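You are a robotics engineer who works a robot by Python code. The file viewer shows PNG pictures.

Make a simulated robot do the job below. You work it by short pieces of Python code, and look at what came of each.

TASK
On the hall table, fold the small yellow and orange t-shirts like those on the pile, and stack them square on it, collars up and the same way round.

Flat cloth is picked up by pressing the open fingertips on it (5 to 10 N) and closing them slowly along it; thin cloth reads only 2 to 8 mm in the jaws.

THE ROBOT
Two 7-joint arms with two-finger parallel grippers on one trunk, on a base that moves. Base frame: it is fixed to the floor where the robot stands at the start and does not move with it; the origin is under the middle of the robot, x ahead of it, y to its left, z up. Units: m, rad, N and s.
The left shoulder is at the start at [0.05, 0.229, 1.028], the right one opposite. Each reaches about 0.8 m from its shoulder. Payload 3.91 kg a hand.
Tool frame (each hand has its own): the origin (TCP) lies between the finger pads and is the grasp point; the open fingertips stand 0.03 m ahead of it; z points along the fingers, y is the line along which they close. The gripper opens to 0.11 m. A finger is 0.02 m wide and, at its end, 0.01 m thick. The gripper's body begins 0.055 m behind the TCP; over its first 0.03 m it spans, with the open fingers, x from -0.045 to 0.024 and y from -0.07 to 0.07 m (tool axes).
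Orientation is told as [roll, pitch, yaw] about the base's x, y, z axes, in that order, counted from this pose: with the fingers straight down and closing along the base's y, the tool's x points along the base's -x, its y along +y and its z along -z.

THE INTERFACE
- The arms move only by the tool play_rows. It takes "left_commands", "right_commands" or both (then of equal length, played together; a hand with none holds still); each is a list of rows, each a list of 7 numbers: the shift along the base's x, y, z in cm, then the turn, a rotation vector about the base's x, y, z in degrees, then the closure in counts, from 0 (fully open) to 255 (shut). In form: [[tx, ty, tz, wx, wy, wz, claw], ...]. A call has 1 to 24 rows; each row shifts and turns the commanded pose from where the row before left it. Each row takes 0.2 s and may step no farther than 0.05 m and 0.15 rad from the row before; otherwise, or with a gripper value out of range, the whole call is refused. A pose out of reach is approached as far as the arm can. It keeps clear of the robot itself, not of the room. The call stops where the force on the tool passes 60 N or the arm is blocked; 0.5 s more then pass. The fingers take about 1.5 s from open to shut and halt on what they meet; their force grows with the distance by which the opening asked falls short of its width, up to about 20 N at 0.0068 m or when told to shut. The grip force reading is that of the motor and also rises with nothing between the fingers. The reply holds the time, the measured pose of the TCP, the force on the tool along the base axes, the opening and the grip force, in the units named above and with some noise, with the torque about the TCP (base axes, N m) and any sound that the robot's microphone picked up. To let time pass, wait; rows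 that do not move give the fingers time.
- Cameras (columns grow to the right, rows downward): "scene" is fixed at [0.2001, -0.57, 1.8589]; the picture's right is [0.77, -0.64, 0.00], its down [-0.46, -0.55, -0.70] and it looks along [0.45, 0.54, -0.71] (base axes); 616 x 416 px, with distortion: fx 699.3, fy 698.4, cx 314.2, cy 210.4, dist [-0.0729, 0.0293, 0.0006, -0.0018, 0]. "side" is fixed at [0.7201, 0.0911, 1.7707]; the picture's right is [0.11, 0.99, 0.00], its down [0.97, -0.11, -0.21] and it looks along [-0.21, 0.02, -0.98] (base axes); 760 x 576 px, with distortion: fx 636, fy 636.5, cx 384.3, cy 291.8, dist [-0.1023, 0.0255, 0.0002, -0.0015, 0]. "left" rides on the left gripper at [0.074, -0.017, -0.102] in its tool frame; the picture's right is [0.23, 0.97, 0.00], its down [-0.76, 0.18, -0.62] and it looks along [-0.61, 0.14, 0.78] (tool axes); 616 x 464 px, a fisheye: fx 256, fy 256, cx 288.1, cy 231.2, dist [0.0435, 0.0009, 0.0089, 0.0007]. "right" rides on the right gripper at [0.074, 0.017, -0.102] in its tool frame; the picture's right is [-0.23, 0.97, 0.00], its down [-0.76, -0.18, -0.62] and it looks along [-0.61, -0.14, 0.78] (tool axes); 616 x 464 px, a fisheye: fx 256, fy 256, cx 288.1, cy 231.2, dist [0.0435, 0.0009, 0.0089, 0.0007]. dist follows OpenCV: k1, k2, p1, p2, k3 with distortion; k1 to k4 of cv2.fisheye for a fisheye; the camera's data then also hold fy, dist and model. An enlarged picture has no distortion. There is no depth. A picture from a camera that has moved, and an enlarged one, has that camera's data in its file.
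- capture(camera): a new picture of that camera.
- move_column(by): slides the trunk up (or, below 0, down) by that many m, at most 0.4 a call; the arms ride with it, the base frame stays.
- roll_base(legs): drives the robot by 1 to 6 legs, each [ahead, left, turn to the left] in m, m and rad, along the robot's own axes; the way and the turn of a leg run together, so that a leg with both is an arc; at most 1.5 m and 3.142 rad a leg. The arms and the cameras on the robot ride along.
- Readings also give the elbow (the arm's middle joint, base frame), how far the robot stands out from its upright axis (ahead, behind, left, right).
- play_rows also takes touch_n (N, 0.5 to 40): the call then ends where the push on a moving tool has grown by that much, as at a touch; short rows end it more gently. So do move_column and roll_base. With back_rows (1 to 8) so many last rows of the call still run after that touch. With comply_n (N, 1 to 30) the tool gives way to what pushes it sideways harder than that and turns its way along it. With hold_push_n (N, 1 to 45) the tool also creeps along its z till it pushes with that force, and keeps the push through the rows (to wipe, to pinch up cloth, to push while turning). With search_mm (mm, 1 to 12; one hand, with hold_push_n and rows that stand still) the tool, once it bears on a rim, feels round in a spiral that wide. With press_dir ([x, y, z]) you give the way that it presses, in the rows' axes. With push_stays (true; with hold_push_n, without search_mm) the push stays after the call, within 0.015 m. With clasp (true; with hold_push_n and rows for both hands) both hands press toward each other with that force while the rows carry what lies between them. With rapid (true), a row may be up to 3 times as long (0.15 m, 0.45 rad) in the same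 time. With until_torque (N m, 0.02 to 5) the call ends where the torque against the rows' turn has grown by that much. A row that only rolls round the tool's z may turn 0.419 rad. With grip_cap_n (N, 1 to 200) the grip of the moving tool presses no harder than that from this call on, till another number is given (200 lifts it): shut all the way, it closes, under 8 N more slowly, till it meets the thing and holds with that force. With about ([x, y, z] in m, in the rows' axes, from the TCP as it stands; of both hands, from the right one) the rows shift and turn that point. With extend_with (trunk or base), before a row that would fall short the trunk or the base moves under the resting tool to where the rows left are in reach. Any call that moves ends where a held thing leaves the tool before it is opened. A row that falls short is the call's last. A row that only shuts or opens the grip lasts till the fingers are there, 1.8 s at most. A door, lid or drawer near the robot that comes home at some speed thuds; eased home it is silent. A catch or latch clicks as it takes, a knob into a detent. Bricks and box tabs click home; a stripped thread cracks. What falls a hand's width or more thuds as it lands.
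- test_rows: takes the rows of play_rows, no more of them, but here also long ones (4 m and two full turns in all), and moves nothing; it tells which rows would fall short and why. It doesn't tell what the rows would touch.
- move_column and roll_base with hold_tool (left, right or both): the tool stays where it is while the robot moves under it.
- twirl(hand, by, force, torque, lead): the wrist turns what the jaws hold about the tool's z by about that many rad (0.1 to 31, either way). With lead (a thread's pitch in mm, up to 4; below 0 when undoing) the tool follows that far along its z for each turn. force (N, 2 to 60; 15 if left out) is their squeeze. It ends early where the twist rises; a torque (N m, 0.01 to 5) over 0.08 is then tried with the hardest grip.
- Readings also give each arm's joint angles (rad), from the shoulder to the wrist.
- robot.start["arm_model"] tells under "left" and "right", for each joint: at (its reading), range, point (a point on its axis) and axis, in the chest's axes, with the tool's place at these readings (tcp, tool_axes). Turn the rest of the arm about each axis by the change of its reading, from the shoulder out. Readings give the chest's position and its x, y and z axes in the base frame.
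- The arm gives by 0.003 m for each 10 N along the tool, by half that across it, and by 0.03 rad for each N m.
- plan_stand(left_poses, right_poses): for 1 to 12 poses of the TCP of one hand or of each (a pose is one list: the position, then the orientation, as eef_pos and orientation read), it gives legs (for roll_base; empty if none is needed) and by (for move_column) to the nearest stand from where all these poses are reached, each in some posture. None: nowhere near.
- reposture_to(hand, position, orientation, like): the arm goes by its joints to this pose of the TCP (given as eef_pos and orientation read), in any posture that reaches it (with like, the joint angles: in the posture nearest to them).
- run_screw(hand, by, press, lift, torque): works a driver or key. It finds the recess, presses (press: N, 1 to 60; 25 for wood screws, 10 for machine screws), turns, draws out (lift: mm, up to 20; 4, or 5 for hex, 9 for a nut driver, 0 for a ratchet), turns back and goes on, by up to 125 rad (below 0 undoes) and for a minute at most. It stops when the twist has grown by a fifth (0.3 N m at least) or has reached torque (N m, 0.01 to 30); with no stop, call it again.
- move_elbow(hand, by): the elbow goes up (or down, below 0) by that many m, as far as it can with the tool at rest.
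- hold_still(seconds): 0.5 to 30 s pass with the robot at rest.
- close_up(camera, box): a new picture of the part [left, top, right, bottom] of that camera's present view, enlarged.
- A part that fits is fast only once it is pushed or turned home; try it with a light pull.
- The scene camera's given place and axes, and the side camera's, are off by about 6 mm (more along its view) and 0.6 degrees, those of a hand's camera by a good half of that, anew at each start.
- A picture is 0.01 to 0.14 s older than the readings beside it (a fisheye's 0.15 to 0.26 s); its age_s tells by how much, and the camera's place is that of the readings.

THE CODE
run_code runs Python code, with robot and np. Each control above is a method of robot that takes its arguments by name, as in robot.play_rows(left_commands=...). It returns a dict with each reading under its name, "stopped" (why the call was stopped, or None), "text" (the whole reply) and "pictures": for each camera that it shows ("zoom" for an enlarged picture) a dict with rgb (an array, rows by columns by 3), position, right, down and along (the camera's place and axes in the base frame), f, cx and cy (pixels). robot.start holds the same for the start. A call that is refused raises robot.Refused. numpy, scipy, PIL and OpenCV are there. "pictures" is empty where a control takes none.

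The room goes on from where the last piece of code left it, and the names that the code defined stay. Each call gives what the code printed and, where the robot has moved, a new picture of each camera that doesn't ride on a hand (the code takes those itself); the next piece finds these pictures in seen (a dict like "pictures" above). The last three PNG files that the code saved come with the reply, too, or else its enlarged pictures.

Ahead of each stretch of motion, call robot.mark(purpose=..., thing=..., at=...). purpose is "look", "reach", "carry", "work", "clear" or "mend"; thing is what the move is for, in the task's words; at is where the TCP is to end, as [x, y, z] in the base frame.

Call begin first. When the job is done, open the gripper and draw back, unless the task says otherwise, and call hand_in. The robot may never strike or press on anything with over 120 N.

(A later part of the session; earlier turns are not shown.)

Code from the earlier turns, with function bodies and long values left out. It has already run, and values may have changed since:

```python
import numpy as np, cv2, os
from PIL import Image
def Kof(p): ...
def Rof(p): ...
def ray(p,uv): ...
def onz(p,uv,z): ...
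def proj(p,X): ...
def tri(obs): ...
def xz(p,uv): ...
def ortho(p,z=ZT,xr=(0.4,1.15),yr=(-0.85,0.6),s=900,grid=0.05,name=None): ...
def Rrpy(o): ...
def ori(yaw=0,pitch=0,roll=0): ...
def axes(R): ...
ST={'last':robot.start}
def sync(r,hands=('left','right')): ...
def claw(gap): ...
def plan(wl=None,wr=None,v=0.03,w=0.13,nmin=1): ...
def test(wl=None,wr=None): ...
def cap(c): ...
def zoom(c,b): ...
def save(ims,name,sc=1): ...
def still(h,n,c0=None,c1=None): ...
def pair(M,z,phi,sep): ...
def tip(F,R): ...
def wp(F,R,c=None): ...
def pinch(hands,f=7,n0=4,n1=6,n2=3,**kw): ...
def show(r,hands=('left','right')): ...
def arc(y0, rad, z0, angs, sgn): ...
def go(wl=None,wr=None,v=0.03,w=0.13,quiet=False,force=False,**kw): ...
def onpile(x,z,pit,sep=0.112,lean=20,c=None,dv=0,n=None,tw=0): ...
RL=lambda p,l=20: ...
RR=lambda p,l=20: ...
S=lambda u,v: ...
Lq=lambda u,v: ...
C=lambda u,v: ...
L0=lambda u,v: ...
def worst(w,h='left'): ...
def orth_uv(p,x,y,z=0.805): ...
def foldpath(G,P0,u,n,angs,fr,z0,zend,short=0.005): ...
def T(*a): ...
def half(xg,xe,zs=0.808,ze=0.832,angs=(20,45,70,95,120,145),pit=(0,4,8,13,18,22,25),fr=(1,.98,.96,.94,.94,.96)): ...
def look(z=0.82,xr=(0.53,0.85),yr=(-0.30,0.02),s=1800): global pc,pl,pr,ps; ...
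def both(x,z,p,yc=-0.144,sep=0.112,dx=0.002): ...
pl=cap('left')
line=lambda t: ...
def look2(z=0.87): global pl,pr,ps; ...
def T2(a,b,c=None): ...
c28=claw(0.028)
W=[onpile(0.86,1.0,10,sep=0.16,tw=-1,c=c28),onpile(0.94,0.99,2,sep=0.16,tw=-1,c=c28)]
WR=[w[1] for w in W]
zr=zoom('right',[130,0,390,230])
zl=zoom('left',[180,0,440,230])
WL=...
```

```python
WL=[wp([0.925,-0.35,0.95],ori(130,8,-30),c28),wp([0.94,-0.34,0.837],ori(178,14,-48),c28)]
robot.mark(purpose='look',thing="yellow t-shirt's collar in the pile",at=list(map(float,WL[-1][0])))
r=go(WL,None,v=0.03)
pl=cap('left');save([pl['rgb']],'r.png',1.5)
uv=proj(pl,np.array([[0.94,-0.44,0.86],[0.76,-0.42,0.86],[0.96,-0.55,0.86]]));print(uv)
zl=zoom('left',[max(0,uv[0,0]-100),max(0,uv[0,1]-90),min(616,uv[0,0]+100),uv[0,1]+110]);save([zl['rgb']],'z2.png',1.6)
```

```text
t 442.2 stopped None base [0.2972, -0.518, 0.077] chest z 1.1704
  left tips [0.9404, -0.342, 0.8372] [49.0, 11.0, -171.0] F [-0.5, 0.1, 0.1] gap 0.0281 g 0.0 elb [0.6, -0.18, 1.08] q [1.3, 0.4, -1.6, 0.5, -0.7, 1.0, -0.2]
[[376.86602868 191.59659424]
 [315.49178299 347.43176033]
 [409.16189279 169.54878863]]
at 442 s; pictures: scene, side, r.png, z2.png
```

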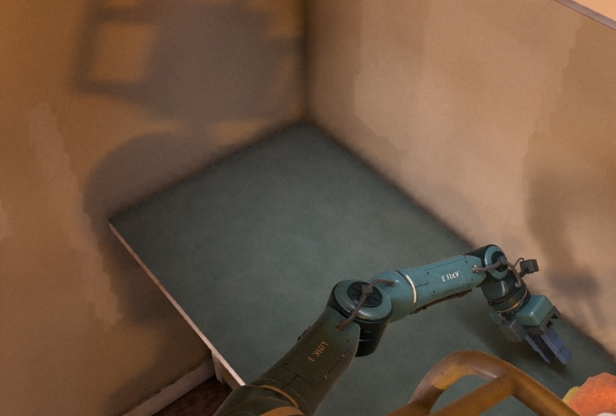

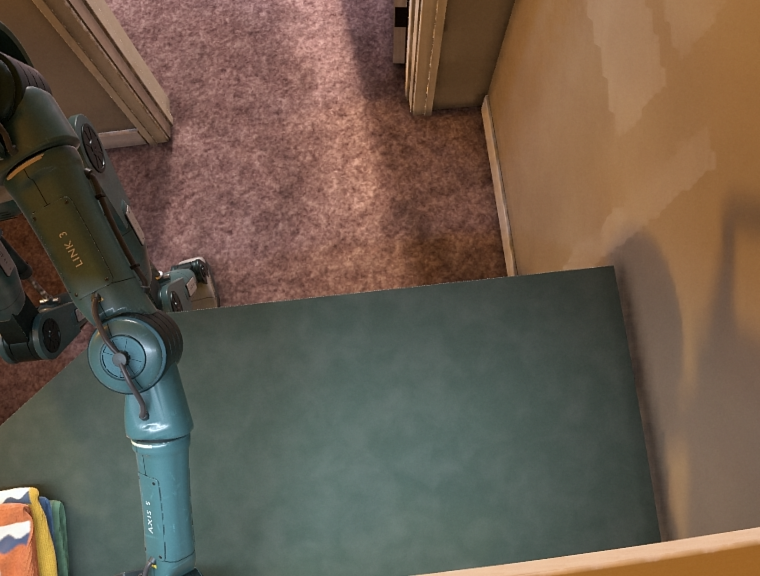

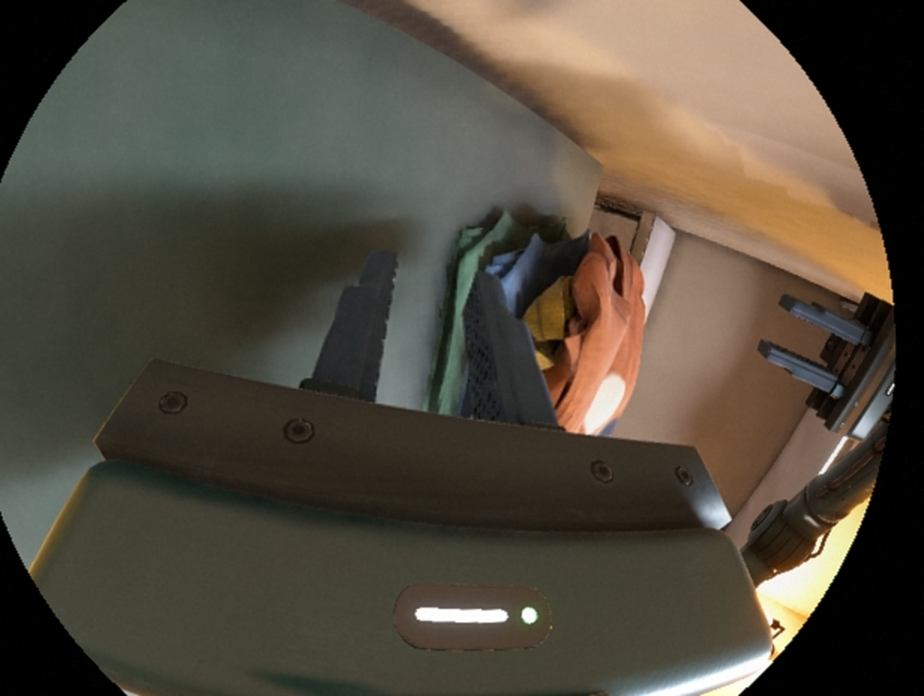

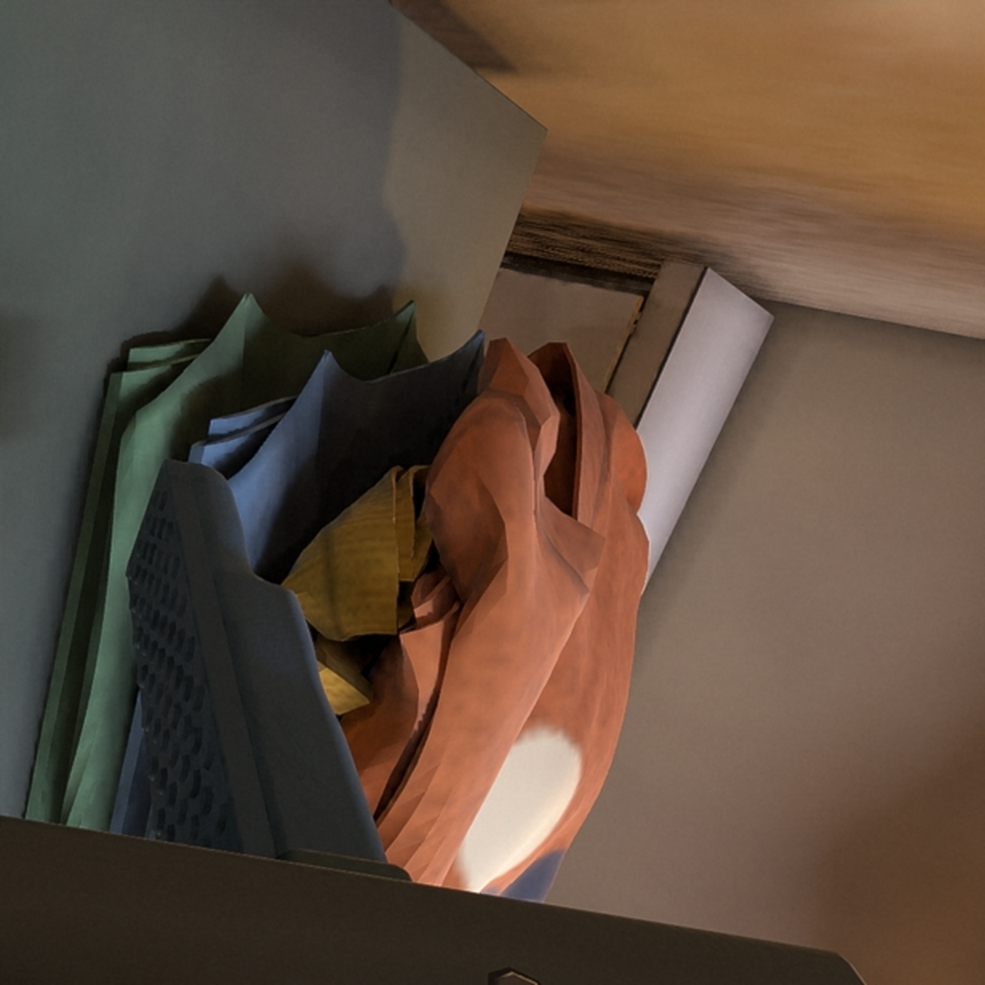

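```python
zl=zoom('left',[325,150,425,260])
def sideview(p,y,xr,zr_,s=6000,name=None,g=0.6):
    xs=np.arange(xr[0],xr[1],1/s);zs=np.arange(zr_[1],zr_[0],-1/s)
    X,Z=np.meshgrid(xs,zs);uv=proj(p,np.c_[X.ravel(),np.full(X.size,y),Z.ravel()])
    uv=np.clip(uv,-20,5000).reshape(*X.shape,2).astype(np.float32)
    im=cv2.remap(p['rgb'],uv[...,0],uv[...,1],cv2.INTER_CUBIC);im=(255*(im/255.)**g).astype(np.uint8).copy()
    for gx in np.arange(np.ceil(xr[0]/0.01)*0.01,xr[1],0.01):
        u=int((gx-xr[0])*s);cv2.line(im,(u,0),(u,10),(0,255,255),1);cv2.putText(im,f'{gx:.2f}',(u-14,22),0,0.4,(0,255,255),1,cv2.LINE_AA)
    for gz in np.arange(np.ceil(zr_[0]/0.01)*0.01,zr_[1],0.01):
        v=int((zr_[1]-gz)*s);cv2.line(im,(0,v),(10,v),(0,255,255),1);cv2.putText(im,f'{gz:.2f}',(12,v+4),0,0.4,(0,255,255),1,cv2.LINE_AA)
    if name:Image.fromarray(im).save(name)
    return im
sideview(zl,-0.43,(0.85,0.99),(0.80,0.93),7500,'z1.png');print(zl['position'])
```

```text
[ 0.9806 -0.2237  0.9234]
at 442 s; pictures: z1.png
```

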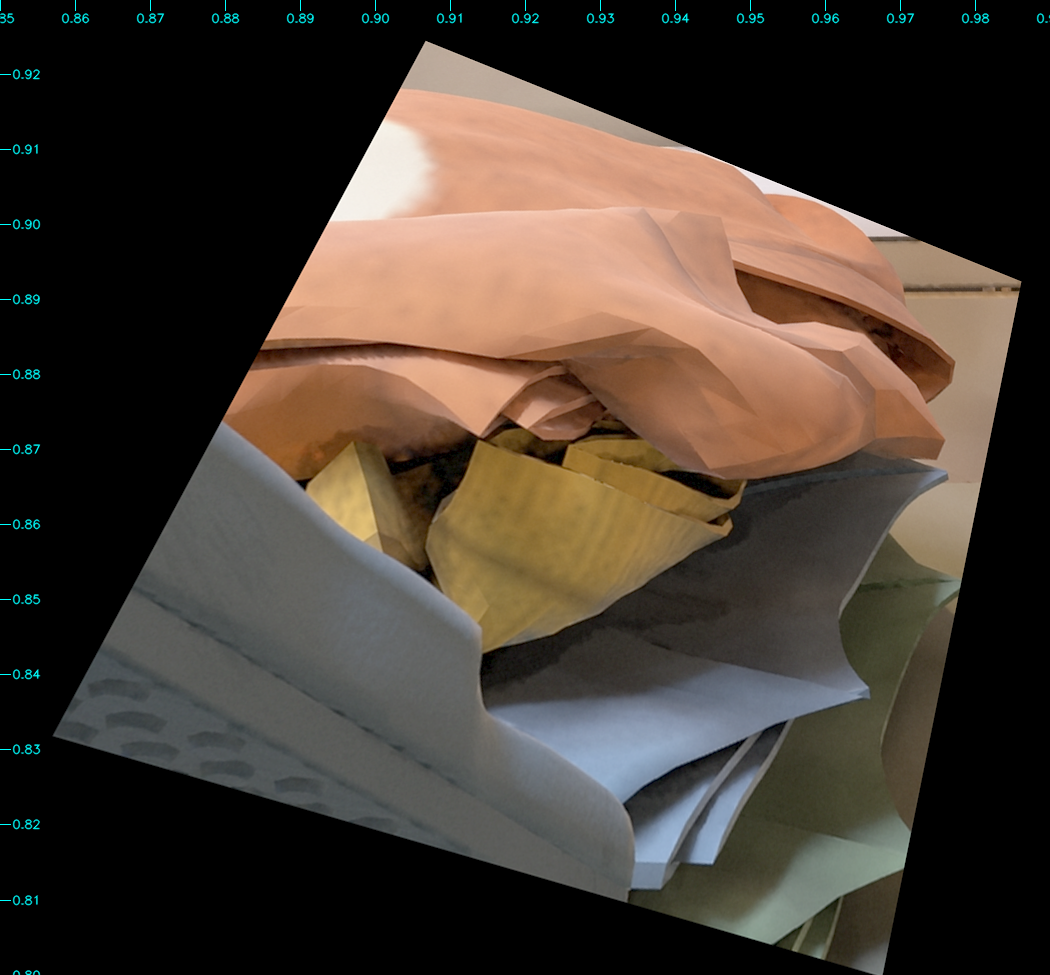

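```python
def nud(x,z,pit=22,sep=0.085,n=None,lean=30): return onpile(x,z,pit,sep=sep,lean=lean,c=255,dv=0.004,n=n,tw=-1)
l1,r1=nud(0.716,0.875,sep=0.12);l2,r2=nud(0.722,0.85)
WL=[wp([0.86,-0.32,0.885],ori(140,17,-40),claw(0.02)),wp([0.735,-0.355,0.90],ori(100,20,-32),255),l1,l2]
WR=[wp([0.85,-0.575,0.985],ori(-87,10,24),claw(0.02)),wp([0.735,-0.575,0.945],ori(-87,19,28),255),r1,r2]
e=nud(0.772,0.85)
test(WL+[e[0]],WR+[e[1]])
robot.mark(purpose='mend',thing='yellow t-shirt: push square on the pile',at=list(map(float,r2[0])))
r=go(WL,WR,v=0.03)
look2(0.865)
z1=zoom('side',[0,470,110,576]);save([z1['rgb']],'z1.png',1.0)
```

```text
every row is in reach
t 446.0 stopped None base [0.2972, -0.518, 0.077] chest z 1.171
  left tips [0.7198, -0.4533, 0.8517] [-22.0, 30.0, 94.0] F [-0.1, 0.0, 0.2] gap 0.0 g 15.9 elb [0.56, -0.08, 1.13] q [1.4, 0.7, -1.9, 2.1, -2.4, 0.7, 0.2]
  right tips [0.7258, -0.5362, 0.8483] [22.0, 30.0, -87.0] F [0.1, -0.5, 0.2] gap 0.0 g 15.9 elb [0.63, -0.91, 1.16] q [1.6, 0.7, -2.1, 2.1, -2.5, 0.7, 0.4]
at 446 s; pictures: scene, side, r.png, o2.png, z1.png
```

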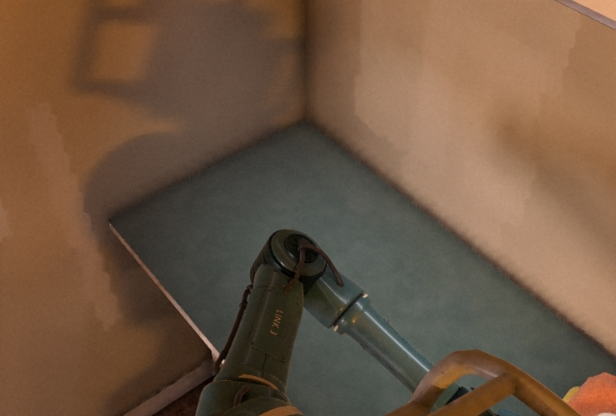

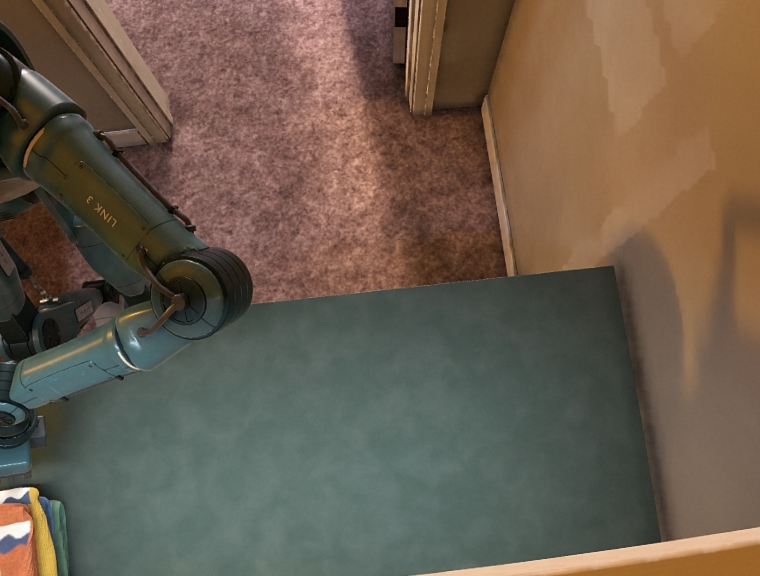

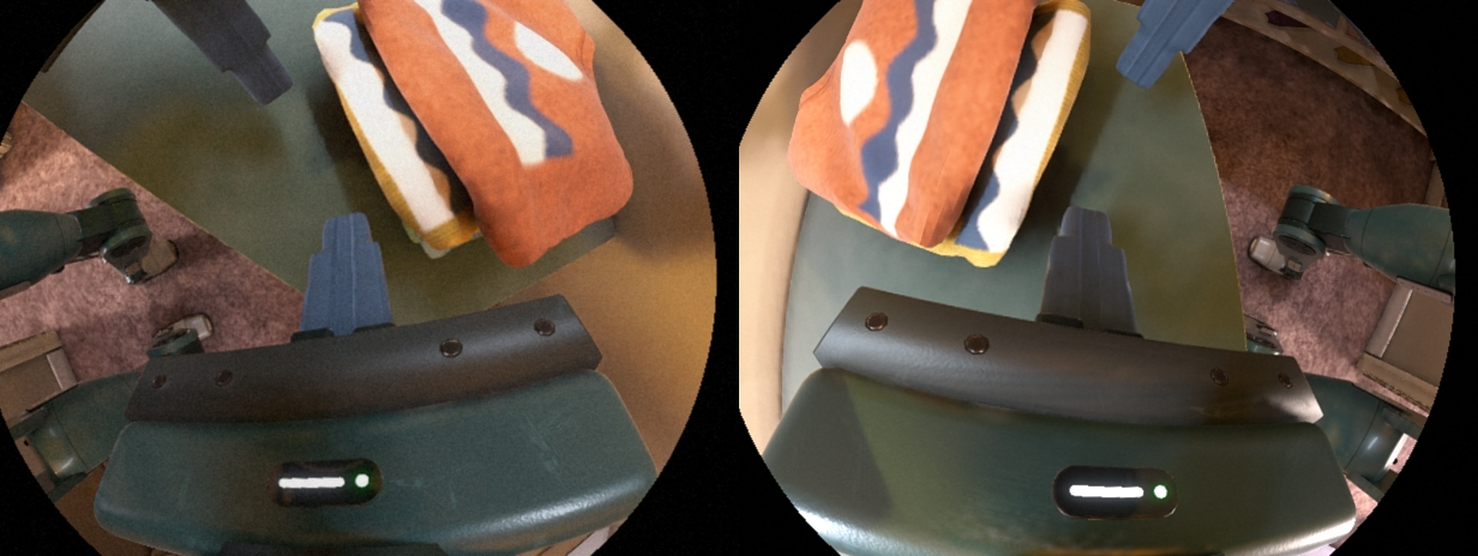

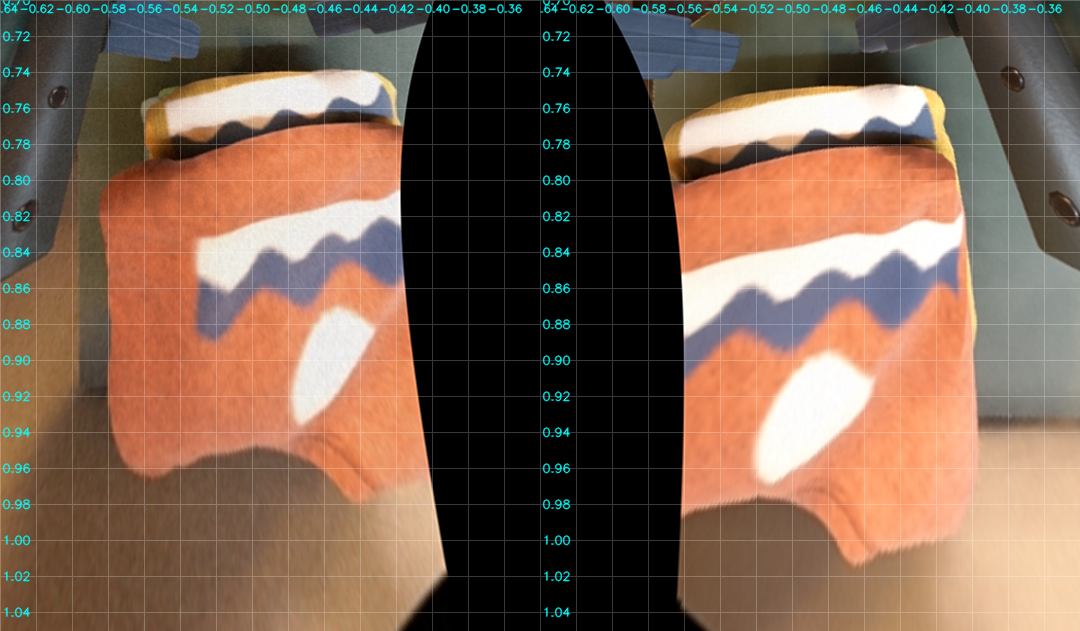

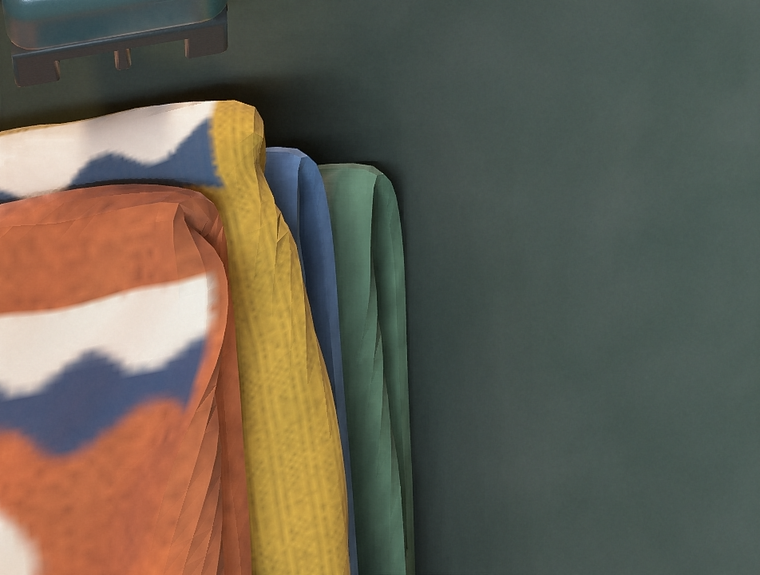

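```python
zc0=zoom('scene',[550,350,616,416]);z10=z1
e=nud(0.758,0.849,pit=20)
r=go([e[0]],[e[1]],v=0.006)
look2(0.865)
z1=zoom('side',[0,470,110,576]);zc=zoom('scene',[550,350,616,416])
a=np.vstack([np.hstack([z10['rgb'][:,:616],z1['rgb'][:,:616]]),np.hstack([zc0['rgb'],zc['rgb']])]);Image.fromarray(a).save('z1.png')
```

```text
t 447.8 stopped None base [0.2972, -0.518, 0.077] chest z 1.1709
  left tips [0.7556, -0.4502, 0.85] [-20.0, 30.0, 93.0] F [-0.3, 0.2, 0.1] gap 0.0 g 15.6 elb [0.57, -0.09, 1.14] q [1.5, 0.7, -1.9, 1.9, -2.2, 0.7, 0.1]
  right tips [0.7613, -0.5342, 0.8479] [20.0, 30.0, -86.0] F [-0.1, 0.0, 0.1] gap 0.0 g 15.8 elb [0.64, -0.89, 1.18] q [1.7, 0.6, -2.2, 2.0, -2.2, 0.5, 0.3]
at 449 s; pictures: scene, side, r.png, o2.png, z1.png
```

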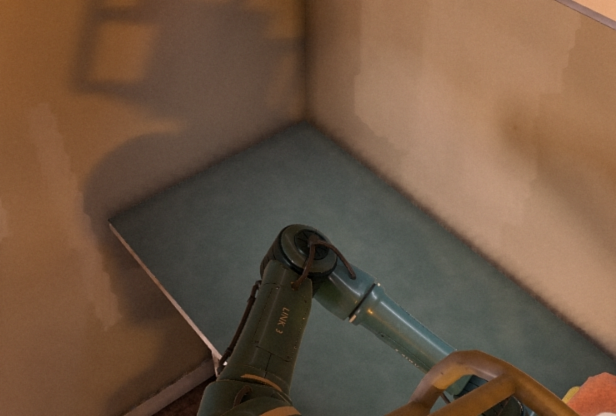

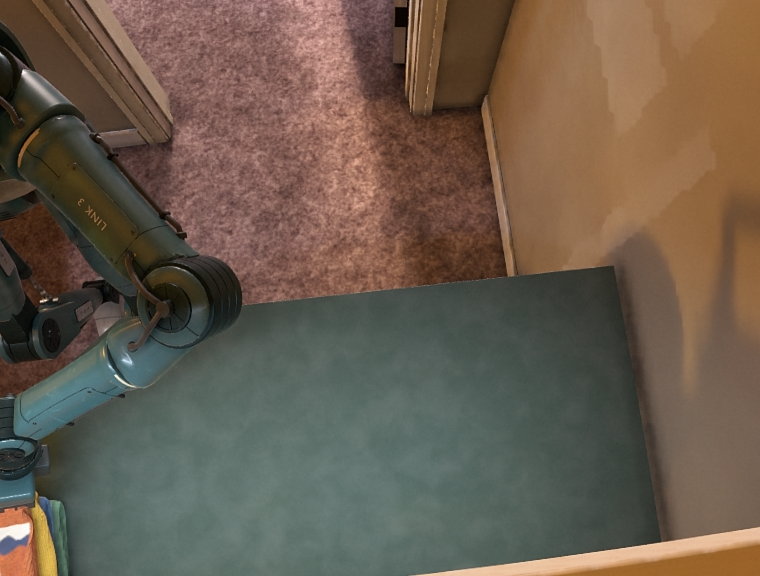

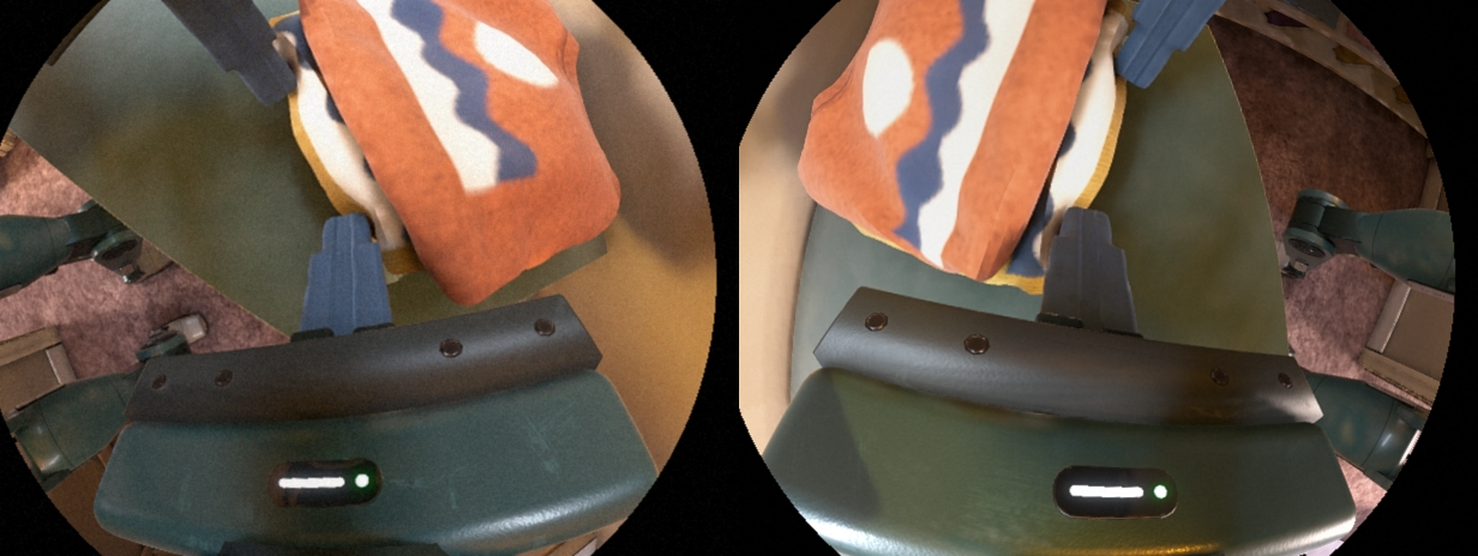

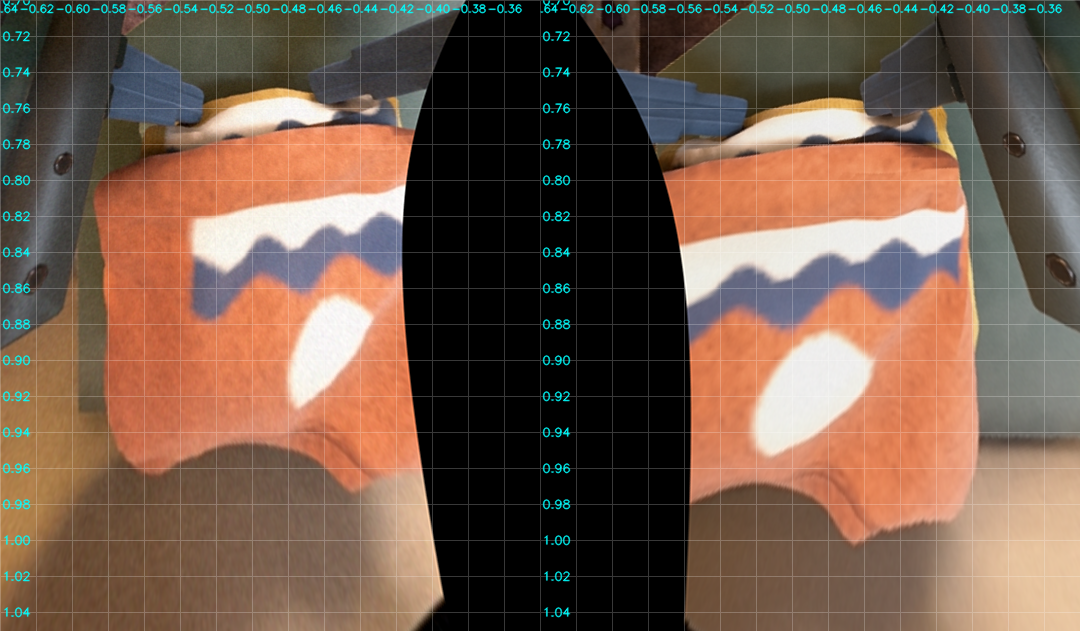

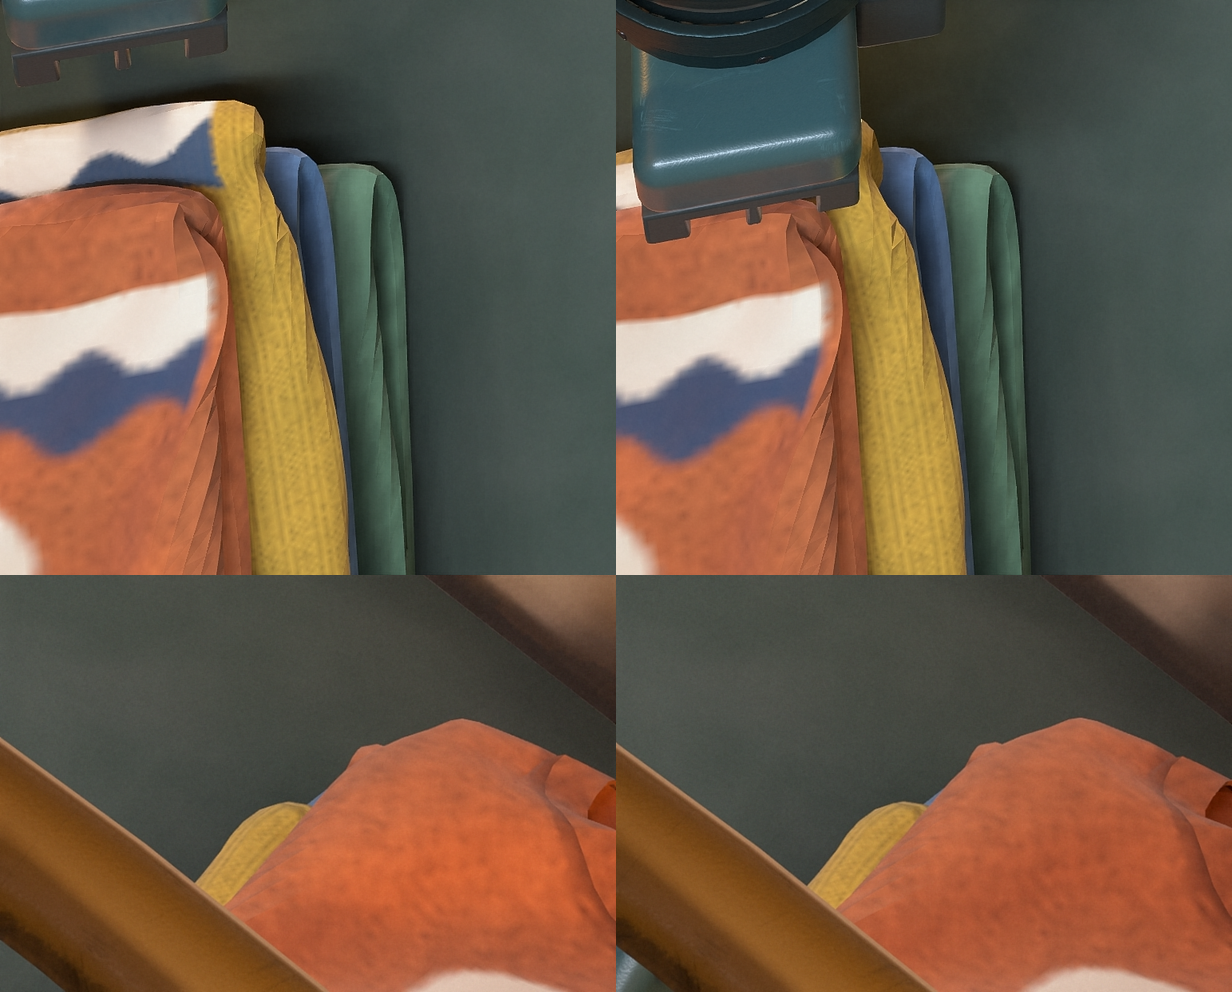

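```python
e=nud(0.775,0.853,pit=32)
test([e[0]],[e[1]])
r=go([e[0]],[e[1]],v=0.006,w=0.05)
look2(0.865)
z1=zoom('side',[0,470,110,576]);zc=zoom('scene',[550,350,616,416])
a=np.vstack([np.hstack([z10['rgb'][:,:616],z1['rgb'][:,:616]]),np.hstack([zc0['rgb'],zc['rgb']])]);Image.fromarray(a).save('z1.png')
```

```text
every row is in reach
t 454.4 stopped None base [0.2972, -0.5181, 0.077] chest z 1.1711
  left tips [0.7721, -0.4497, 0.8543] [-32.0, 30.0, 93.0] F [-0.1, -0.1, 0.2] gap 0.0 g 15.5 elb [0.56, -0.09, 1.11] q [1.4, 0.7, -1.9, 2.0, -2.6, 0.8, 0.3]
  right tips [0.7779, -0.5327, 0.8514] [32.0, 30.0, -87.0] F [-0.4, -0.2, 0.3] gap 0.0 g 15.6 elb [0.63, -0.9, 1.14] q [1.5, 0.7, -2.0, 2.0, -2.7, 0.7, 0.5]
at 456 s; pictures: scene, side, r.png, o2.png, z1.png
```

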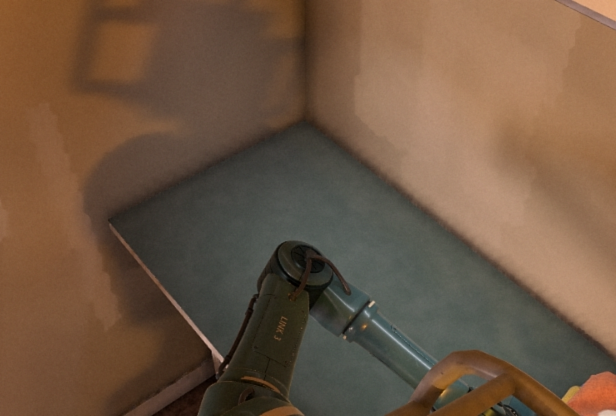

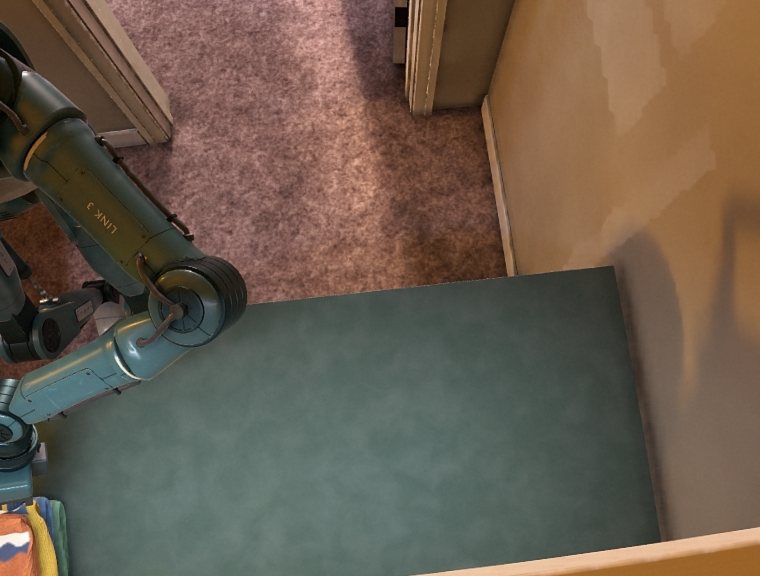

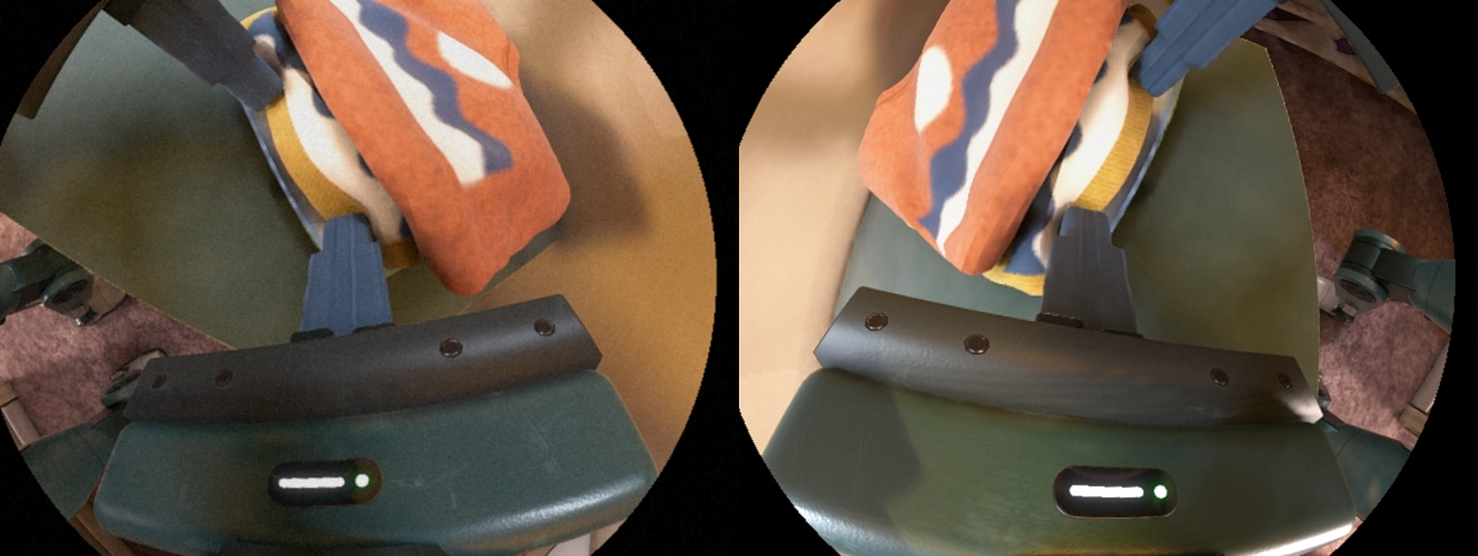

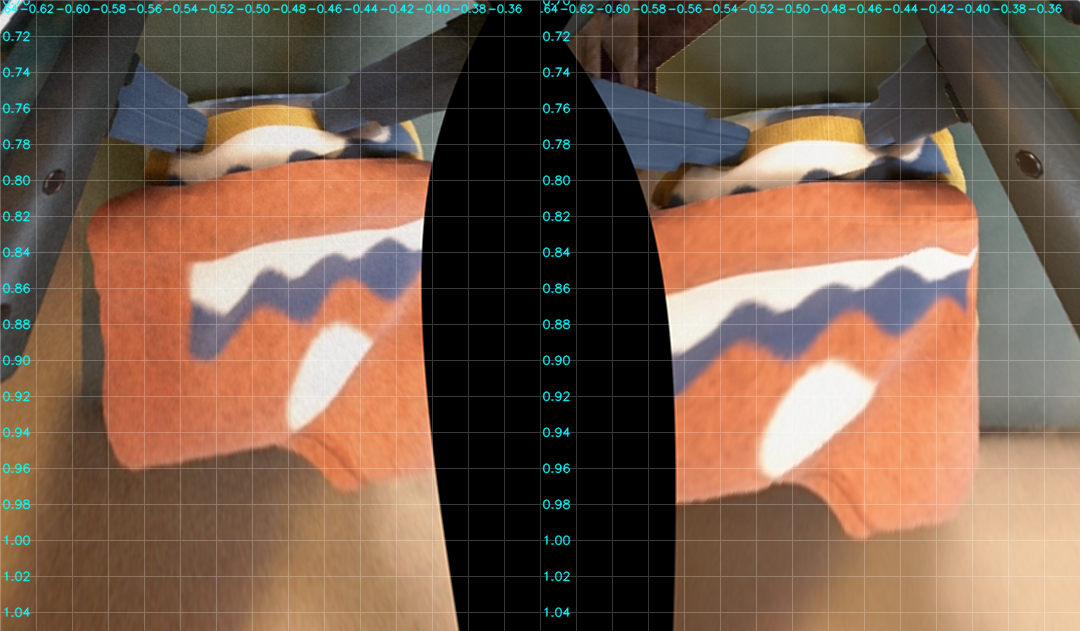

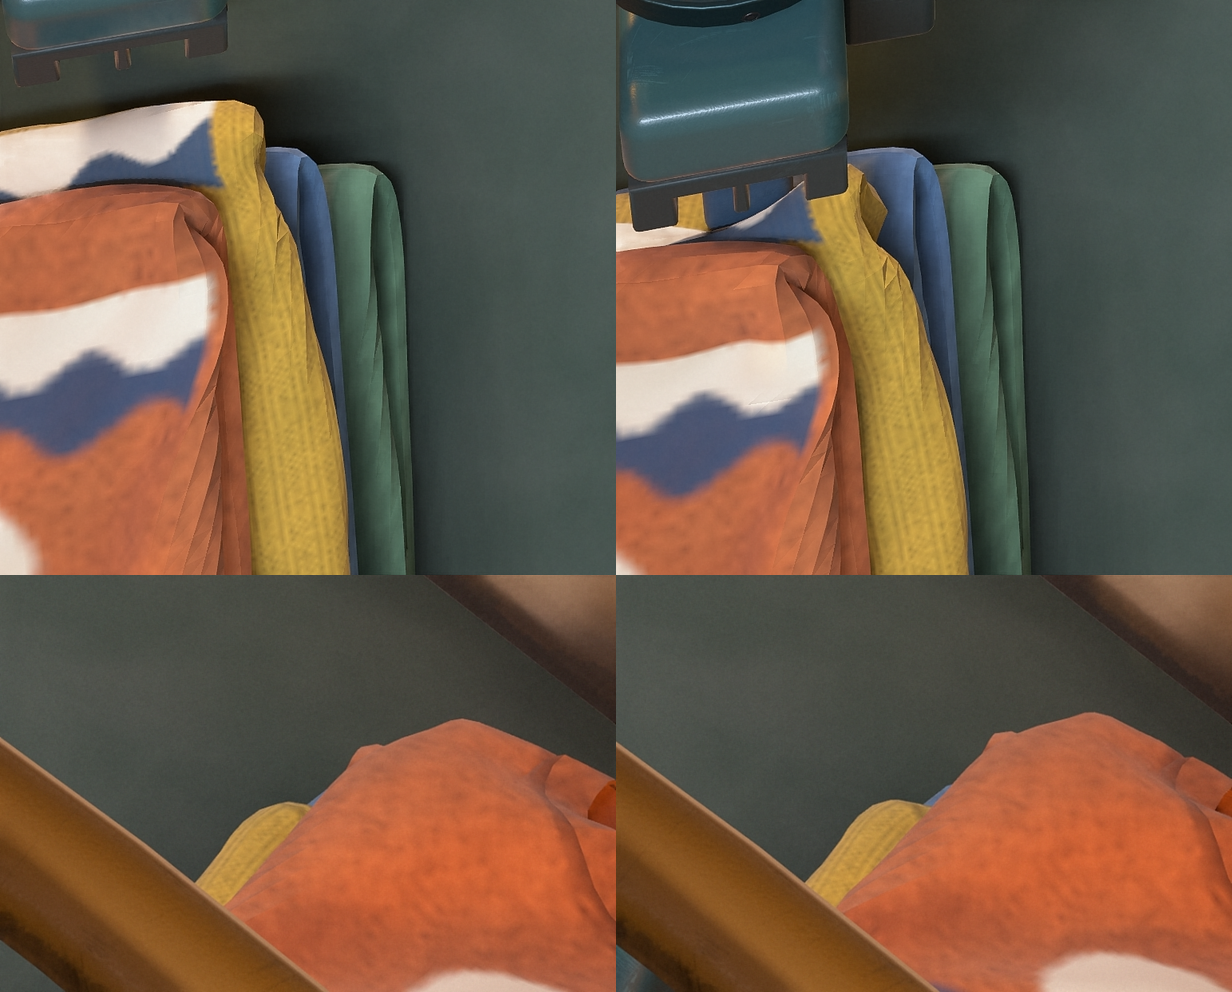

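```python
a1=nud(0.745,0.858,pit=28)
a2=onpile(0.71,0.90,20,sep=0.13,lean=26,c=claw(0.02),tw=-1)
a3=onpile(0.70,1.0,14,sep=0.19,lean=20,c=claw(0.08),tw=-1)
WL=[a1[0]+(3,),a2[0],a3[0]];WR=[a1[1]+(3,),a2[1],a3[1]]
test(WL,WR)
robot.mark(purpose='clear',thing='the pile of t-shirts',at=list(map(float,WR[-1][0])))
r=go(WL,WR,v=0.025)
look2(0.88)
z1=zoom('side',[0,470,110,576]);zc=zoom('scene',[550,350,616,416])
a=np.vstack([np.hstack([z10['rgb'][:,:616],z1['rgb'][:,:616]]),np.hstack([zc0['rgb'],zc['rgb']])]);Image.fromarray(a).save('z1.png')
```

```text
every row is in reach
t 462.1 stopped None base [0.2972, -0.5181, 0.077] chest z 1.1709
  left tips [0.6946, -0.4062, 1.0014] [-14.0, 20.0, 94.0] F [0.0, 0.2, 0.2] gap 0.0802 g 0.1 elb [0.53, -0.06, 1.23] q [1.9, 0.8, -1.8, 2.2, -1.6, 1.1, -0.1]
  right tips [0.7062, -0.5948, 0.9991] [14.0, 20.0, -86.0] F [0.4, 0.0, -0.1] gap 0.0802 g 0.0 elb [0.57, -0.95, 1.28] q [2.1, 0.8, -2.1, 2.2, -1.5, 0.9, -0.2]
at 462 s; pictures: scene, side, r.png, o2.png, z1.png
```

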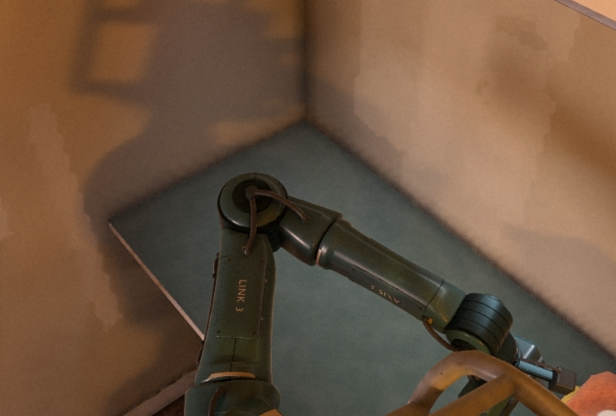

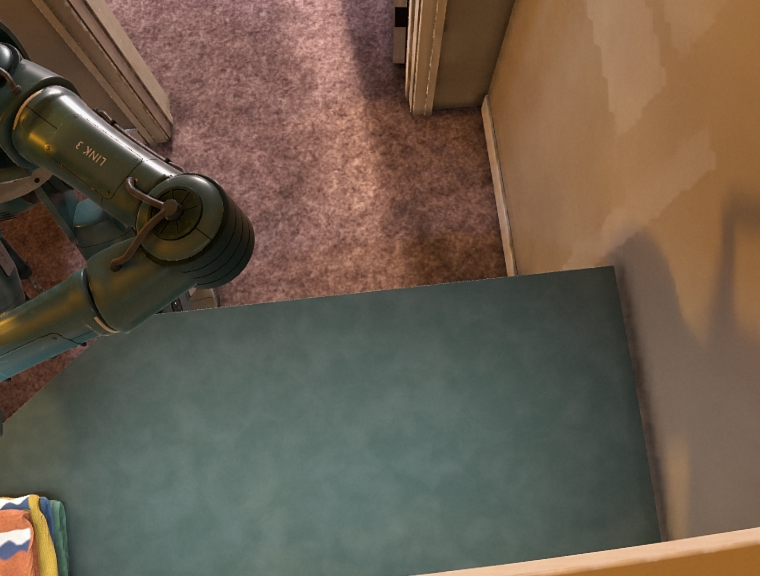

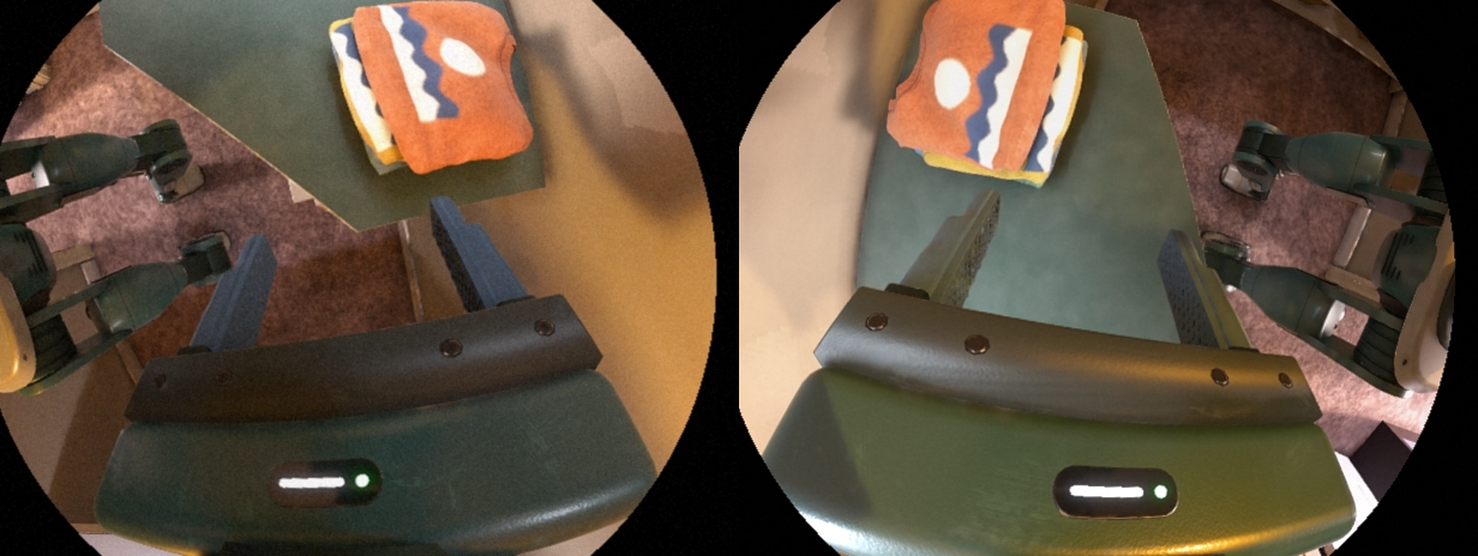

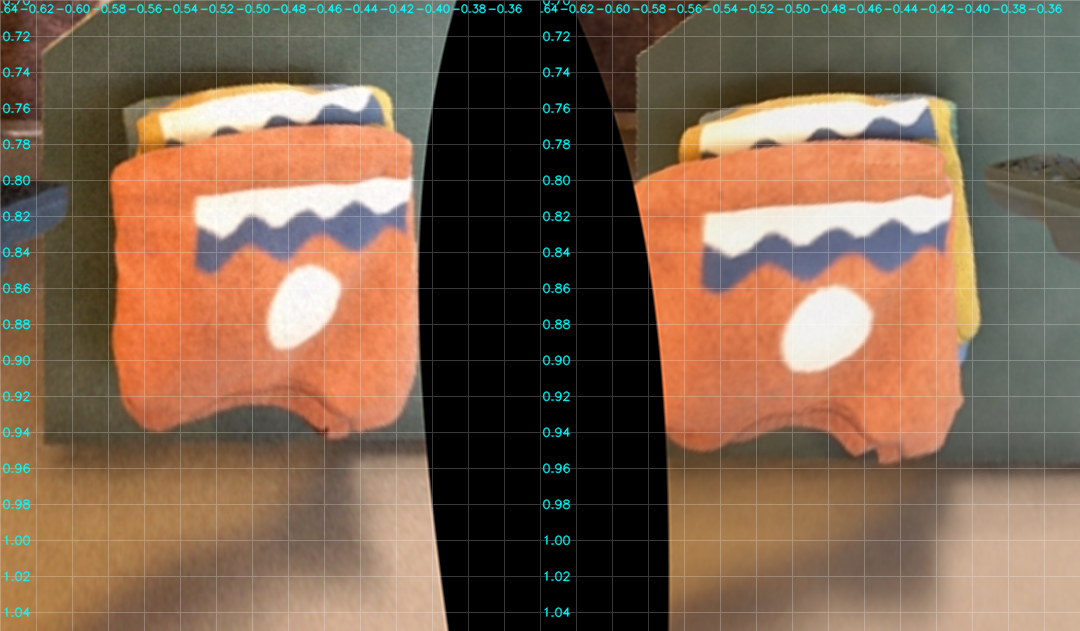

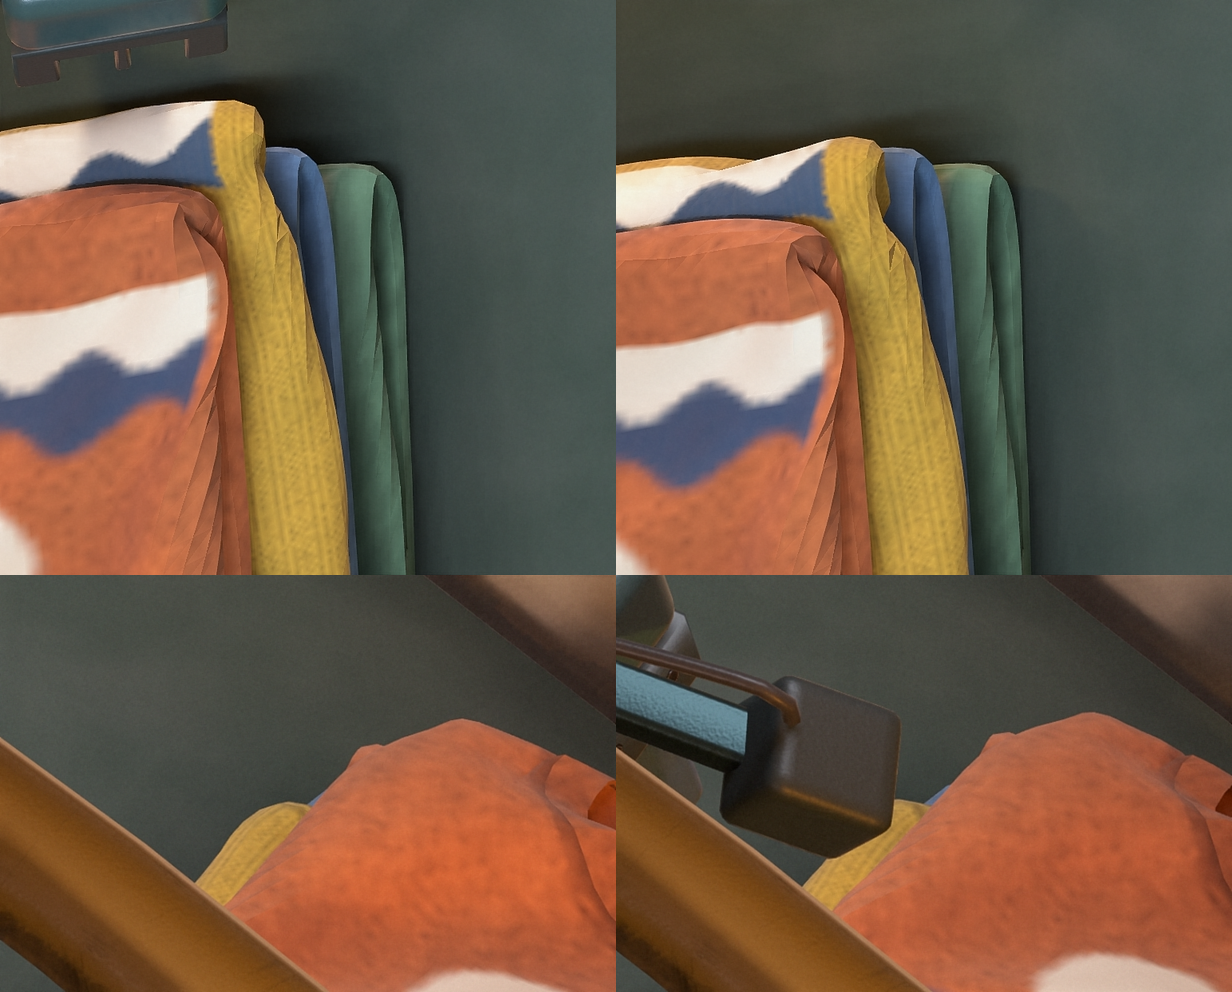

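```python
for nm,uv,z in [('green',(350,164),0.812),('blue',(285,147),0.832),('yellow',(225,137),0.86),('yellow mid',(10,162),0.865),('orange',(160,219),0.885),('orange mid',(10,232),0.888)]:
    print(nm,np.round(onz(z1,np.array(uv,float),z),3))
zr=zoom('right',[255,0,465,165]); zl=zoom('left',[105,0,315,170])
save([zr['rgb'],zl['rgb']],'z2.png',1.25)
print(ST['last']['text'])
```

```text
green [[ 0.778 -0.408  0.812]]
blue [[ 0.77  -0.416  0.832]]
yellow [[ 0.764 -0.418  0.86 ]]
yellow mid [[ 0.763 -0.474  0.865]]
orange [[ 0.782 -0.421  0.885]]
orange mid [[ 0.78  -0.459  0.888]]
t: 462.1
left_eef_pos: [0.6869, -0.3967, 1.0288]
left_orientation: [-0.239, 0.349, 1.632]
left_ft_force: [0.0, 0.2, 0.2]
left_torque: [-0.03, -0.03, -0.01]
left_finger_gap: 0.0802
left_gripper_force: 0.1
left_joint angles: [1.857, 0.813, -1.777, 2.189, -1.578, 1.075, -0.148]
left_elbow: [0.5301, -0.0569, 1.231]
right_eef_pos: [0.6995, -0.6051, 1.0265]
right_orientation: [0.246, 0.347, -1.508]
right_ft_force: [0.4, 0.0, -0.1]
right_torque: [0.0, 0.02, 0.01]
right_finger_gap: 0.0802
right_gripper_force: 0.0
right_joint angles: [2.145, 0.843, -2.108, 2.238, -1.501, 0.885, -0.169]
right_elbow: [0.5709, -0.9469, 1.281]
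left joints allow a turn about the tool's z of: [2.793, -3.142]
right joints allow a turn about the tool's z of: [3.316, -2.793]
trunk travel left (down, up): [-0.391, 0.112]
robot x, y, heading: [0.2972, -0.5181, 0.077]
stands out: [0.45, 0.3, 0.5, 0.52]
chest position: [0.2967, -0.5182, 1.1709]
chest axes: [[0.9969, 0.0792, -0.0001], [-0.0792, 0.9969, 0.0001], [0.0001, -0.0001, 1.0]]
at 462 s; pictures: z2.png
```

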